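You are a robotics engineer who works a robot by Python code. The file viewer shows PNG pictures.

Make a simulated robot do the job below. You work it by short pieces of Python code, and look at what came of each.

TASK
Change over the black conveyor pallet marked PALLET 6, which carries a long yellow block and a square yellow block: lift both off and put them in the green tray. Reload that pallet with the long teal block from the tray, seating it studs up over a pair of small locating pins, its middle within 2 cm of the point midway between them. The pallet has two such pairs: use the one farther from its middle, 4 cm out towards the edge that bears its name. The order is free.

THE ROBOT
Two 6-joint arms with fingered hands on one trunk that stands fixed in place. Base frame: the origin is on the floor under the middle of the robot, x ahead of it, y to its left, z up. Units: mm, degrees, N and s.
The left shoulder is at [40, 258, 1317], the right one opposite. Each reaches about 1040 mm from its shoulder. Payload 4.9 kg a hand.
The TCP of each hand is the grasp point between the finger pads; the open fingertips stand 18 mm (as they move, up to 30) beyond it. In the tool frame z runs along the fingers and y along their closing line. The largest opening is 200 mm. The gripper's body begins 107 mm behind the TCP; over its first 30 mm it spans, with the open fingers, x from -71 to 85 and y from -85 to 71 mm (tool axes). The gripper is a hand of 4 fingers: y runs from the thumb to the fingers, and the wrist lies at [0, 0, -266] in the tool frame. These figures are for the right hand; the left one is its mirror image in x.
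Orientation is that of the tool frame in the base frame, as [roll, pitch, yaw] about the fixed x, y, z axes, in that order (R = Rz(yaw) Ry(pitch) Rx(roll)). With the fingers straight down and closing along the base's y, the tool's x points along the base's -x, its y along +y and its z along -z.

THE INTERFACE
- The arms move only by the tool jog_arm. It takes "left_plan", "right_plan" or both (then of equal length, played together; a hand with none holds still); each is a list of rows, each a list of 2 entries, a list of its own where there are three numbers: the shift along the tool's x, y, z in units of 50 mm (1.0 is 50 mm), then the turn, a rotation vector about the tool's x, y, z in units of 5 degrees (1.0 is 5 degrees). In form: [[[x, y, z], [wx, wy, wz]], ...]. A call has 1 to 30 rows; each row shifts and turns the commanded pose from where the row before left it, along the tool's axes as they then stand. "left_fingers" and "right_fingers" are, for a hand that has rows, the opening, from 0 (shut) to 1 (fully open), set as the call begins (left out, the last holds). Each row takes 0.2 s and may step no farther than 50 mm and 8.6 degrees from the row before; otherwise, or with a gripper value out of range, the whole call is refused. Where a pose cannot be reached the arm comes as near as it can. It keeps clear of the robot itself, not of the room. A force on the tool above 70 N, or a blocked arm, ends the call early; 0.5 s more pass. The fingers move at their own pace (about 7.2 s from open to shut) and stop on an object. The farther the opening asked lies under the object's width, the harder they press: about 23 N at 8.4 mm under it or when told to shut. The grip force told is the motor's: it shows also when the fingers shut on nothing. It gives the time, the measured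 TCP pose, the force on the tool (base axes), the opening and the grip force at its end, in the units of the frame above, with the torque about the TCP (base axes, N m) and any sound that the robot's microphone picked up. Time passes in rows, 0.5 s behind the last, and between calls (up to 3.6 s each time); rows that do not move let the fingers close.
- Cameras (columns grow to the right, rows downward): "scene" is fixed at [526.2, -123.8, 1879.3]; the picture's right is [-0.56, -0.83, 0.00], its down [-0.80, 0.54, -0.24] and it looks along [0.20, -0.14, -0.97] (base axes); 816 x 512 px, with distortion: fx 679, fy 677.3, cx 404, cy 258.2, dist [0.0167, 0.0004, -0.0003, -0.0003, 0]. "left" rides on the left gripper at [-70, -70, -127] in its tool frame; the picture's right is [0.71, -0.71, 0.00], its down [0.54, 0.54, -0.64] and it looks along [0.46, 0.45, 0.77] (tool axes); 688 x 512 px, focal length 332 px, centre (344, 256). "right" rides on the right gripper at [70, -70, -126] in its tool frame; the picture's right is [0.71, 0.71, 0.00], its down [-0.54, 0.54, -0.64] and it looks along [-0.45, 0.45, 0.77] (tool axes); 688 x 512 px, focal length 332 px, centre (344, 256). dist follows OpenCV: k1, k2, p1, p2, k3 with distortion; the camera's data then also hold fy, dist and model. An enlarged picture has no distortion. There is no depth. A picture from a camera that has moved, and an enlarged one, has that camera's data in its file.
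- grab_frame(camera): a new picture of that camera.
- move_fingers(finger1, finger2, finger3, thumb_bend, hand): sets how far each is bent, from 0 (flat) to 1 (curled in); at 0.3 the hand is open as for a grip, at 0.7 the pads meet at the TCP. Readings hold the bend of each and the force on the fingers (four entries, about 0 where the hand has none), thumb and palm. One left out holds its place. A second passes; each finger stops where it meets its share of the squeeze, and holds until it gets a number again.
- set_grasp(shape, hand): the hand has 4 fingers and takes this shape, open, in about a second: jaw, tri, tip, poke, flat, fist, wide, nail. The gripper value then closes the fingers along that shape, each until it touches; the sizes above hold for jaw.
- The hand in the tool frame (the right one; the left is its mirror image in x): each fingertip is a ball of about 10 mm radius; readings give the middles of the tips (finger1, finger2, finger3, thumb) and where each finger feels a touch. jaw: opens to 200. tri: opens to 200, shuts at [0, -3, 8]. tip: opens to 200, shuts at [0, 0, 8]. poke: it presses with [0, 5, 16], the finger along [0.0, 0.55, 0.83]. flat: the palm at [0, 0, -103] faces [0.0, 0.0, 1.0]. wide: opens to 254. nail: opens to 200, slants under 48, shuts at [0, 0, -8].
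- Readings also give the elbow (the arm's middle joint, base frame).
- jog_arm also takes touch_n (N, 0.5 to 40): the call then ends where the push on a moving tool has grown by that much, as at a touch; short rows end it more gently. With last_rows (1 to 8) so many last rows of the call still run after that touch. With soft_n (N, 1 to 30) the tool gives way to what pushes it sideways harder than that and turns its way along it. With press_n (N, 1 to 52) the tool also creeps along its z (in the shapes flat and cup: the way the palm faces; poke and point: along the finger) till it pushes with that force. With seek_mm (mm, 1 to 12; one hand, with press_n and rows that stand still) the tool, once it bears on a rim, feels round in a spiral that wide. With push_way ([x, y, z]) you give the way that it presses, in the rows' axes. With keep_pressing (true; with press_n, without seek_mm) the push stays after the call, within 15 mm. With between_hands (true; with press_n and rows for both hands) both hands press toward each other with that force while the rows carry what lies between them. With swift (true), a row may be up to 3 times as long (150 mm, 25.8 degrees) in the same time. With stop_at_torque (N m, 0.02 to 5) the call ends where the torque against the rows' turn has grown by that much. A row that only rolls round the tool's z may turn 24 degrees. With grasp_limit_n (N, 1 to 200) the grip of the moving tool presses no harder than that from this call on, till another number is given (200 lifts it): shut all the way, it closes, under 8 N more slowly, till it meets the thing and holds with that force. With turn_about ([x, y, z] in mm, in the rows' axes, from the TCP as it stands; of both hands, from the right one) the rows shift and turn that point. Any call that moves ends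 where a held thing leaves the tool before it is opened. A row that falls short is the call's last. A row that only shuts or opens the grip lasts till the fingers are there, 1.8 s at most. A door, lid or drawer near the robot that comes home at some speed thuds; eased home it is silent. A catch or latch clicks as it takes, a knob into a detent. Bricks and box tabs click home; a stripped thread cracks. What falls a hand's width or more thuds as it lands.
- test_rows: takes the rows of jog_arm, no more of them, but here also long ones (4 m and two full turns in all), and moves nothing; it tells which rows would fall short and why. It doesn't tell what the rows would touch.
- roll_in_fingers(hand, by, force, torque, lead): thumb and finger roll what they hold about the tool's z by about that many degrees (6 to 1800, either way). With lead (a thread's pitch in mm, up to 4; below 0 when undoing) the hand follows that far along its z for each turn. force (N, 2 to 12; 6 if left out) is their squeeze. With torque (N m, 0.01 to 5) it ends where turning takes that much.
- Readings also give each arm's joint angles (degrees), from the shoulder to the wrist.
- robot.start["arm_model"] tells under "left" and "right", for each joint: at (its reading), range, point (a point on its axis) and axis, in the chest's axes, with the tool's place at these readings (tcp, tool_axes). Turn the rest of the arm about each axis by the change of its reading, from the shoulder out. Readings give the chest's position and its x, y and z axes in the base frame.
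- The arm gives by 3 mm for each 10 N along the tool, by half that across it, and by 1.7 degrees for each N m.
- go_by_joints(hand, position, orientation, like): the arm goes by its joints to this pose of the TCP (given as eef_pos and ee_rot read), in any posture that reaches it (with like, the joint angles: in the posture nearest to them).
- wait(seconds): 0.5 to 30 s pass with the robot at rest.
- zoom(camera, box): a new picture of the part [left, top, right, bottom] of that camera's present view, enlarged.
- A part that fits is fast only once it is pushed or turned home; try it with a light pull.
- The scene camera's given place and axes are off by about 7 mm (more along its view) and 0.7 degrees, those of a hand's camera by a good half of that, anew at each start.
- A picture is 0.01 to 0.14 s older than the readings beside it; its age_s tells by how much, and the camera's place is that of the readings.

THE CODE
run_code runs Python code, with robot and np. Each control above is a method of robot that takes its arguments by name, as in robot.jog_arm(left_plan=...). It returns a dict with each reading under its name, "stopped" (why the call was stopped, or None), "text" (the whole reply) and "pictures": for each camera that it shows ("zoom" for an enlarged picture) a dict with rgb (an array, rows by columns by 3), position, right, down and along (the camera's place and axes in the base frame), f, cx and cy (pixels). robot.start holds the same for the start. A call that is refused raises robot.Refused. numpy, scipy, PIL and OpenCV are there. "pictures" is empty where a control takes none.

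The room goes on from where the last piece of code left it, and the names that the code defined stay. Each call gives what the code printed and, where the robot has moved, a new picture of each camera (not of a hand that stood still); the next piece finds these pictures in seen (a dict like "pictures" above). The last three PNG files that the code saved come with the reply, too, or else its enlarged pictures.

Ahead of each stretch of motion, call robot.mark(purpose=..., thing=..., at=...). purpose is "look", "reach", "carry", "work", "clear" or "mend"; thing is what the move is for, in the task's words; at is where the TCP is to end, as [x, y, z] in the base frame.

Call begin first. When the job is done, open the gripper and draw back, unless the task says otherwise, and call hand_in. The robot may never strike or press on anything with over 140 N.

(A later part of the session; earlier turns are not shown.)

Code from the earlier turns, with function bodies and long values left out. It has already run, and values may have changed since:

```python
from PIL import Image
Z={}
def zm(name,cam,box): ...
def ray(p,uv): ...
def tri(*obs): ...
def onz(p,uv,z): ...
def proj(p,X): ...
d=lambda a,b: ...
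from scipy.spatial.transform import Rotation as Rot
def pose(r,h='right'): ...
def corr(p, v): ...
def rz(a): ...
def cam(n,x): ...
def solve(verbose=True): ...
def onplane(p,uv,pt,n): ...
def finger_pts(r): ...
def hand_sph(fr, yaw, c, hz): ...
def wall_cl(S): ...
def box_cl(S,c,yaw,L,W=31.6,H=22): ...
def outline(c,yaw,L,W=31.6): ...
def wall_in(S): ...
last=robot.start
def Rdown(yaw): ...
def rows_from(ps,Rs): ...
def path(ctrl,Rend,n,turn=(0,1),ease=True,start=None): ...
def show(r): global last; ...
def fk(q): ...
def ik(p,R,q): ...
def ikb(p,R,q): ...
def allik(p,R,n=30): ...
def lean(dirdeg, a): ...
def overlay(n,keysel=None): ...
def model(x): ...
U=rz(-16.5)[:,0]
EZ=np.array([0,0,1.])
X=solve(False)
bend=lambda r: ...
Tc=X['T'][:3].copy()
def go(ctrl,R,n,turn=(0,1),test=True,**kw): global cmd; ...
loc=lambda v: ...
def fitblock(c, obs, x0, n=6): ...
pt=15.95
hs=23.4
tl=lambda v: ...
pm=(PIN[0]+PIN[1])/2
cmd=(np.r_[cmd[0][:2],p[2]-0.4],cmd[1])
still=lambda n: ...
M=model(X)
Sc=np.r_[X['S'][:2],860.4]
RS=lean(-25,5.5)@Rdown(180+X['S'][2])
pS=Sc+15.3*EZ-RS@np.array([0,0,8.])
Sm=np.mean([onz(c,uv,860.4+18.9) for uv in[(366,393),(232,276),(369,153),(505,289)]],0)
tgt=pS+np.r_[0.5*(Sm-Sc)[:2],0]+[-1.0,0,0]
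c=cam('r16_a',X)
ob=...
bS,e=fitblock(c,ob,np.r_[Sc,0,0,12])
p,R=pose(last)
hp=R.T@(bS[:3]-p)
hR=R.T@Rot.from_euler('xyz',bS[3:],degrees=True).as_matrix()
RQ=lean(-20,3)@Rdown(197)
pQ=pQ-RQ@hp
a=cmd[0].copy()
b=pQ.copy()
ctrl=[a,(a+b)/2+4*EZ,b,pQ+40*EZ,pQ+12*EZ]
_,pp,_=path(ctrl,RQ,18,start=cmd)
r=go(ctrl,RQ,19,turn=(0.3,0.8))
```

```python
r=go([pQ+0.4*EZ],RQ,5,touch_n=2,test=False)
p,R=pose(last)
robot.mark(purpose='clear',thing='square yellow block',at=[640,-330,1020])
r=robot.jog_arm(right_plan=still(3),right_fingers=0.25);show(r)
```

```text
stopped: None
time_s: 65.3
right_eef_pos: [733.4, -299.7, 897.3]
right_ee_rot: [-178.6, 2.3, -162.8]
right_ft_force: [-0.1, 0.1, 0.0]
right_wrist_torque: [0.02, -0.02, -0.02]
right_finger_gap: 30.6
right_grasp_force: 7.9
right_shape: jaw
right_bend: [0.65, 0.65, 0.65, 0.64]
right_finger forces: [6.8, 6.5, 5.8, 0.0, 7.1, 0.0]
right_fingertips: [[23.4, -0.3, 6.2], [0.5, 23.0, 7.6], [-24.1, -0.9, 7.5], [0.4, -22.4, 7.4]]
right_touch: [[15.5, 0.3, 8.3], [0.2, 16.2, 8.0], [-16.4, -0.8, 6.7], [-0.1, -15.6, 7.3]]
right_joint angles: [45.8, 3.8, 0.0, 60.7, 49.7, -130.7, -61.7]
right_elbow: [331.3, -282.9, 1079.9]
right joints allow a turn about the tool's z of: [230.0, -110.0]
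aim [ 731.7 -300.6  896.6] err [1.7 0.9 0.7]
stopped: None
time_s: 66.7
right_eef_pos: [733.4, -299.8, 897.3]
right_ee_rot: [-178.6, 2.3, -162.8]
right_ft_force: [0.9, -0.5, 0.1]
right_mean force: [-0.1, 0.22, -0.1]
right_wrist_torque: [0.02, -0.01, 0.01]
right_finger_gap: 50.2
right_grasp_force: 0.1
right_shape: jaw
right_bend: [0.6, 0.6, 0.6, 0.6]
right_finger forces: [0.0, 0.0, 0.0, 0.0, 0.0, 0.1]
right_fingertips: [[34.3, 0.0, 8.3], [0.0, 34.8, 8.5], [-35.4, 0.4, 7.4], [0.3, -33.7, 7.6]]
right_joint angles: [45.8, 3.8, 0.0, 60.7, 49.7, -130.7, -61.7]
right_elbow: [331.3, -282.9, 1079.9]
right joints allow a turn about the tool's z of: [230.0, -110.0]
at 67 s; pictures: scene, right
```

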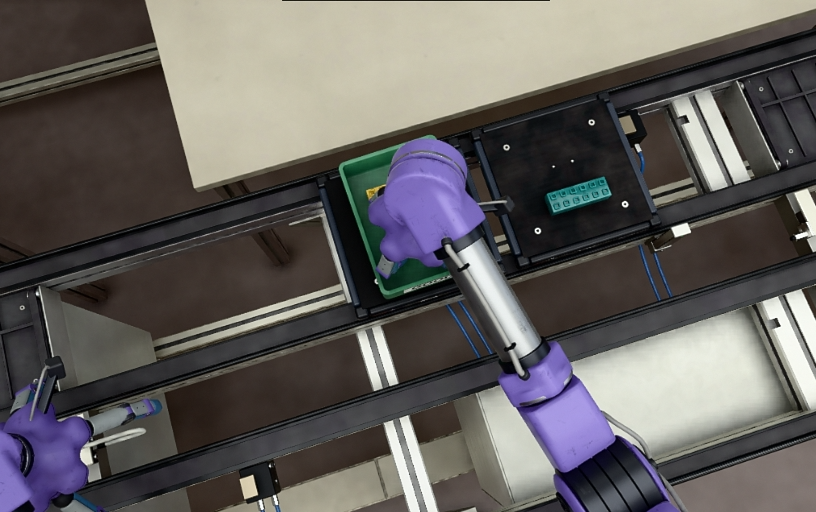

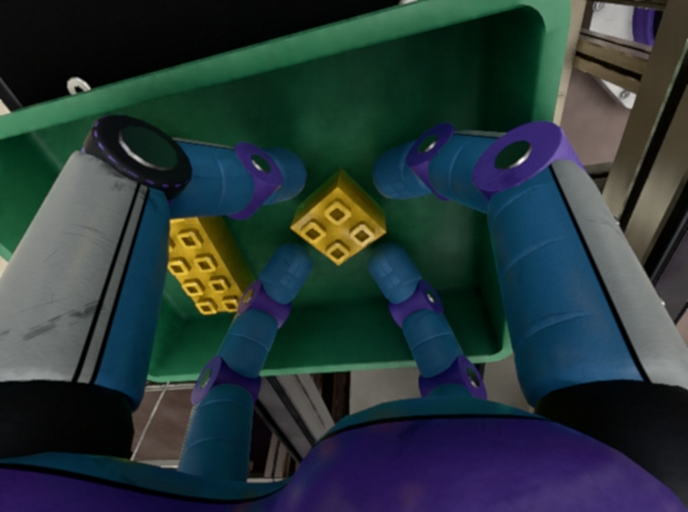

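```python
pe=np.array([620,-300,1010.]);Re=lean(0,10)@Rdown(197)
up=cmd[0]+62*EZ
rows1,_,_=path([up],RQ,5,start=cmd);rows2,_,_=path([up+[-10,0,45],pe],Re,10,start=(up,RQ))
t=robot.test_rows(right_plan=rows1+rows2)['text'];print(t);assert 'would fall short' not in t
robot.mark(purpose='clear',thing='square yellow block',at=pe.tolist())
r=go([up],RQ,5,test=False)
r=go([up+[-10,0,45],pe],Re,10,test=False,right_fingers=0.8)
zm('f_pal','scene',[515,140,635,235]);overlay('f_pal',('L','sc','pin'))
zm('f_tray','scene',[320,120,520,320])
a=robot.start['pictures']['scene']['rgb'];b=robot.grab_frame(camera='scene')['pictures']['scene']['rgb']
Image.fromarray(np.dstack([a[...,1],b[...,1],b[...,1]])).save('diff.png')
```

```text
right hand would fall short: row 10, 11, 12, 13, 14 (row 10: joint 5 at its end (1 is at the shoulder); short by 5.0 mm and 0.0 degrees; no clear posture reaches the last pose from here; it does with the tool turned by [-14.0, -4.0, -2.0] degrees about the base axes)
right fingertips at the last pose, as now bent (base frame): [[590.0, -310.0, 996.0], [612.0, -266.0, 1000.0], [655.0, -290.0, 1008.0], [632.0, -332.0, 1004.0]]
Traceback (most recent call last):
  File "code51", line 5, in <module>
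    t=robot.test_rows(right_plan=rows1+rows2)['text'];print(t);assert 'would fall short' not in t
                                                                      ^^^^^^^^^^^^^^^^^^^^^^^^^^^
AssertionError
at 67 s; pictures: scene
```

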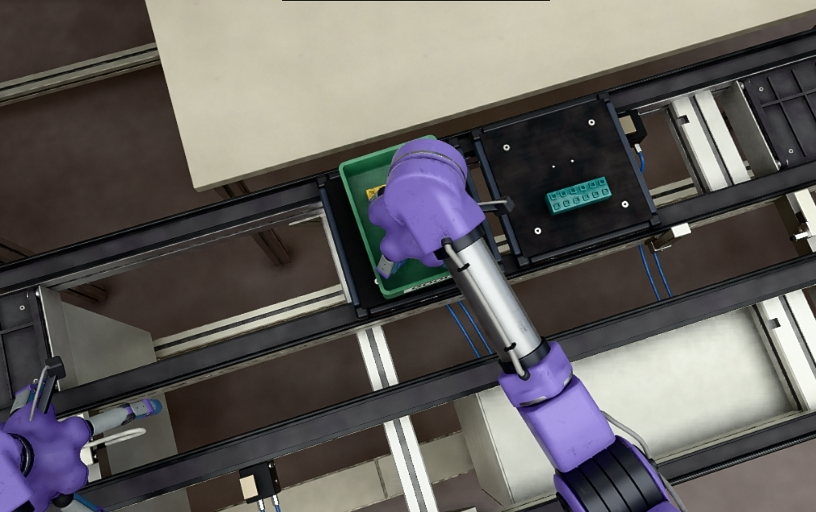

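```python
pe=np.array([620,-320,1000.]);Re=lean(0,28)@Rdown(197)
rows2,pp,RR=path([up+[-15,0,35],pe],Re,11,turn=(0,0.85),start=(up,RQ))
t=robot.test_rows(right_plan=rows1+rows2)['text'];print(t);assert 'would fall short' not in t
print(ikb(pe,Re,np.array(last['right_joint angles'])))
robot.mark(purpose='clear',thing='square yellow block',at=pe.tolist())
r=go([up],RQ,5,test=False)
r=go([up+[-15,0,35],pe],Re,11,turn=(0,0.85),test=False,right_fingers=0.6)
zm('f_pal','scene',[515,140,635,235]);overlay('f_pal',('L','sc','pin'))
zm('f_tray','scene',[320,120,520,320])
a=robot.start['pictures']['scene']['rgb'];b=robot.grab_frame(camera='scene')['pictures']['scene']['rgb']
Image.fromarray(np.dstack([a[...,1],b[...,1],b[...,1]])).save('diff.png')
```

```text
every row is in reach
right fingertips at the last pose, as now bent (base frame): [[596.0, -330.0, 978.0], [615.0, -286.0, 988.0], [654.0, -310.0, 1009.0], [633.0, -352.0, 997.0]]
(array([  18.5,   15.5,   -0. ,  115.6,   64.9, -133. ,  -51.1]), np.float64(3.746468782910706e-13))
stopped: None
time_s: 68.0
right_eef_pos: [733.3, -300.7, 958.4]
right_ee_rot: [-178.6, 2.5, -162.8]
right_ft_force: [0.8, -0.1, 0.6]
right_wrist_torque: [0.05, -0.01, -0.02]
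right_finger_gap: 50.2
right_grasp_force: 0.1
right_shape: jaw
right_bend: [0.6, 0.6, 0.6, 0.6]
right_finger forces: [0.0, 0.0, 0.0, 0.0, 0.1, 0.1]
right_fingertips: [[34.3, 0.0, 8.3], [0.0, 34.8, 8.5], [-35.4, 0.4, 7.4], [0.3, -33.7, 7.6]]
right_joint angles: [48.9, 4.0, 0.0, 64.4, 58.7, -143.3, -52.8]
right_elbow: [341.0, -283.3, 1097.6]
right joints allow a turn about the tool's z of: [220.0, -120.0]
aim [ 731.7 -300.6  958.6] err [ 1.6 -0.1 -0.2]
stopped: None
time_s: 70.5
right_eef_pos: [619.4, -320.0, 1000.1]
right_ee_rot: [-171.3, 26.5, -160.8]
right_ft_force: [0.6, 0.4, -0.1]
right_wrist_torque: [-0.04, -0.04, 0.02]
right_finger_gap: 119.8
right_grasp_force: 0.1
right_shape: jaw
right_bend: [0.46, 0.46, 0.46, 0.46]
right_finger forces: [0.0, 0.2, 0.0, 0.1, 0.1, 0.1]
right_fingertips: [[69.5, 0.5, 7.7], [-0.5, 69.0, 8.4], [-68.9, -0.1, 7.4], [-0.1, -70.5, 8.1]]
right_joint angles: [18.7, 15.6, 0.0, 115.4, 65.3, -133.2, -51.1]
right_elbow: [187.4, -359.4, 988.1]
right joints allow a turn about the tool's z of: [220.0, -120.0]
aim [ 620. -320. 1000.] err [-0.6  0.   0.1]
f_pal 3640.4 -507.7 634.4 (510, 816, 3)
f_pal {'sc_fl': [72.6, 44.1], 'L_fl': [288.2, 294.9], 'Lb_fl': [274.5, 316.4], 'L_fr': [597.2, 199.8], 'Lb_fr': [578.2, 222.8], 'sc_nr': [715.3, 347.5], 'L_nr': [638.4, 298.5], 'Lb_nr': [618.7, 319.9], 'sc_nl': [245.3, 493.7], 'L_nl': [327.6, 395.0], 'Lb_nl': [313.1, 414.9], 'pin_l': [326.9, 146.3], 'pin_r': [428.6, 115.4]}
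f_tray 1727.9 367.3 352.1 (510, 816, 3)
at 71 s; pictures: scene, right, f_pal.png, f_tray.png, diff.png
```

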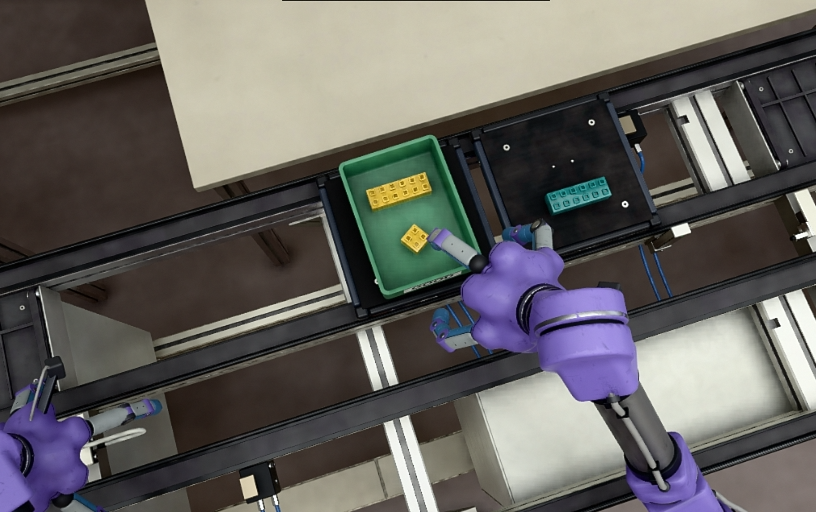

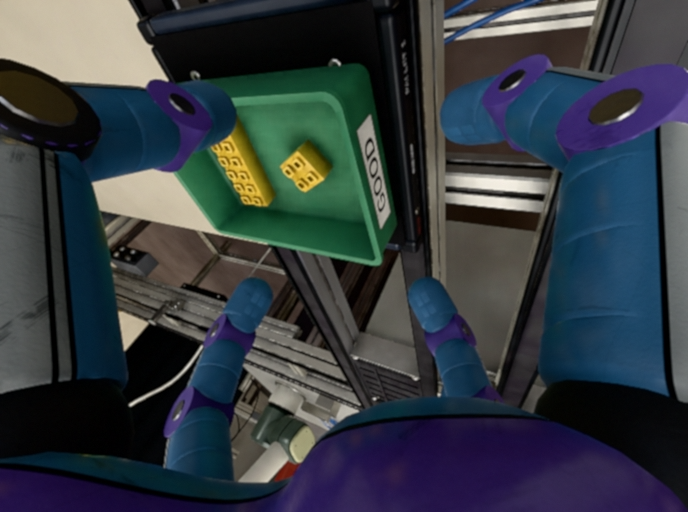

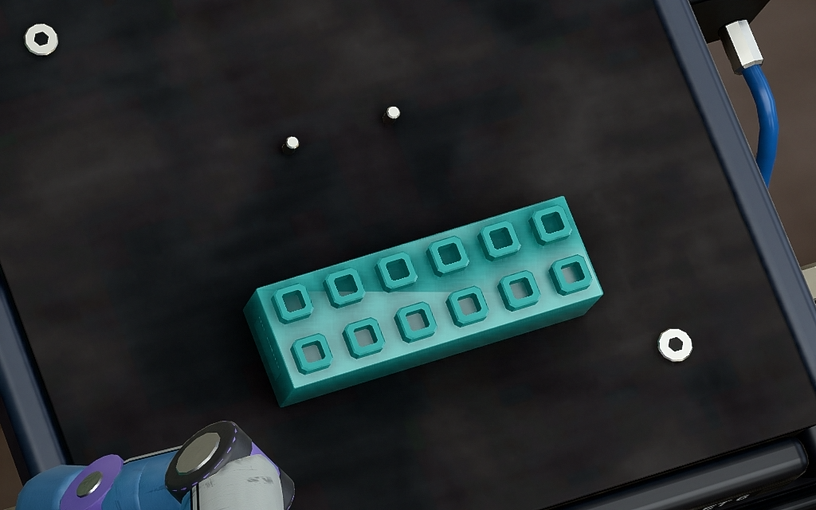

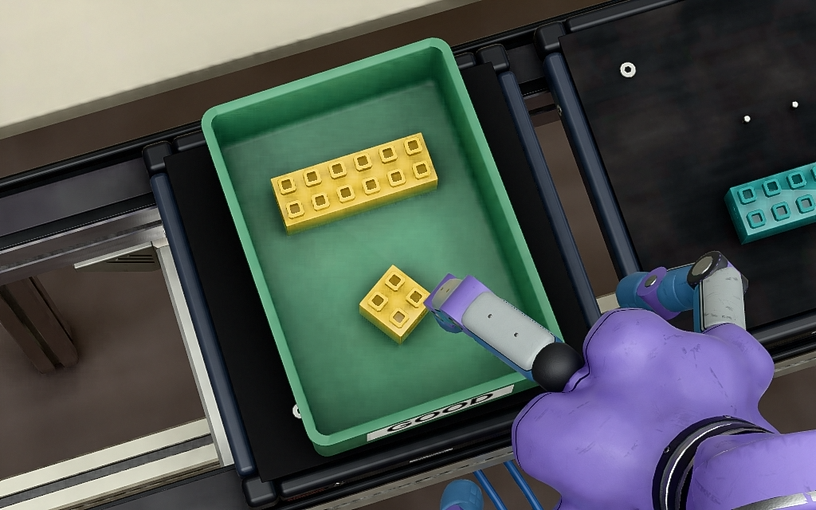

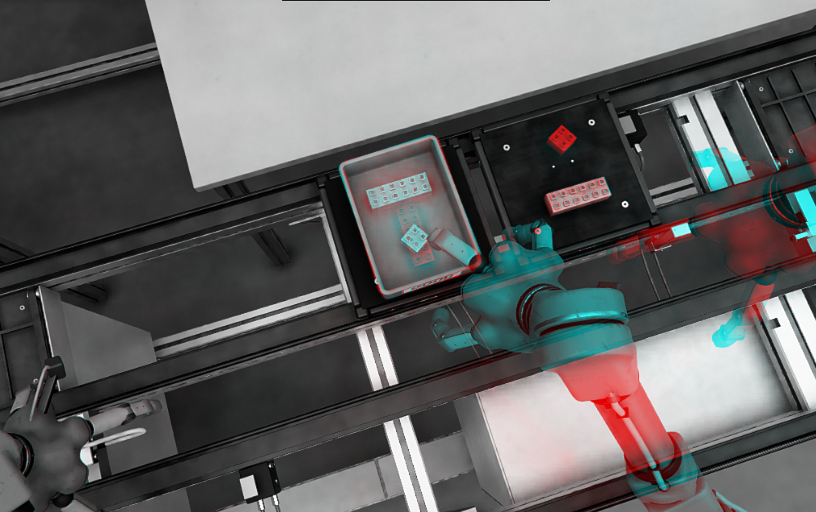

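```python
cs=corr(Z['f_pal'],X['sc']);zt=X['pal'][2]+X['dim'][2]
cn=np.array([onz(cs,uv,zt) for uv in[(258,289),(564,196),(603,294),(295,389)]])
print('teal middle minus pin midpoint',cn.mean(0)[:2]-pm[:2],'sides',[np.linalg.norm(cn[i]-cn[i-1]).round(1) for i in range(4)],'yaw',np.degrees(np.arctan2(*(cn[0]-cn[1])[1::-1]))-90)
print('screw drift',onz(cs,(675,344.5),M['sc_nr'][2])-M['sc_nr'])
ct=corr(Z['f_tray'],X['sc'])
print('tray corner shifts',[onz(ct,b,919)-onz(ct,a,919) for a,b in[((210,110),(206,112)),((450,44),(443,41)),((312,442),(318,443))]])
```

```text
teal middle minus pin midpoint [-0.5 -1.2] sides [np.float64(31.6), np.float64(95.4), np.float64(31.5), np.float64(95.5)] yaw -16.358964415296114
screw drift [ 0. -0.  0.]
tray corner shifts [array([0.3, 2.6, 0. ]), array([ 3.9,  2.4, -0. ]), array([-2.4, -2.5,  0. ])]
at 71 s; pictures: none, as the robot has not moved
```

Request:
hand_in()

```text
Handed in.
```

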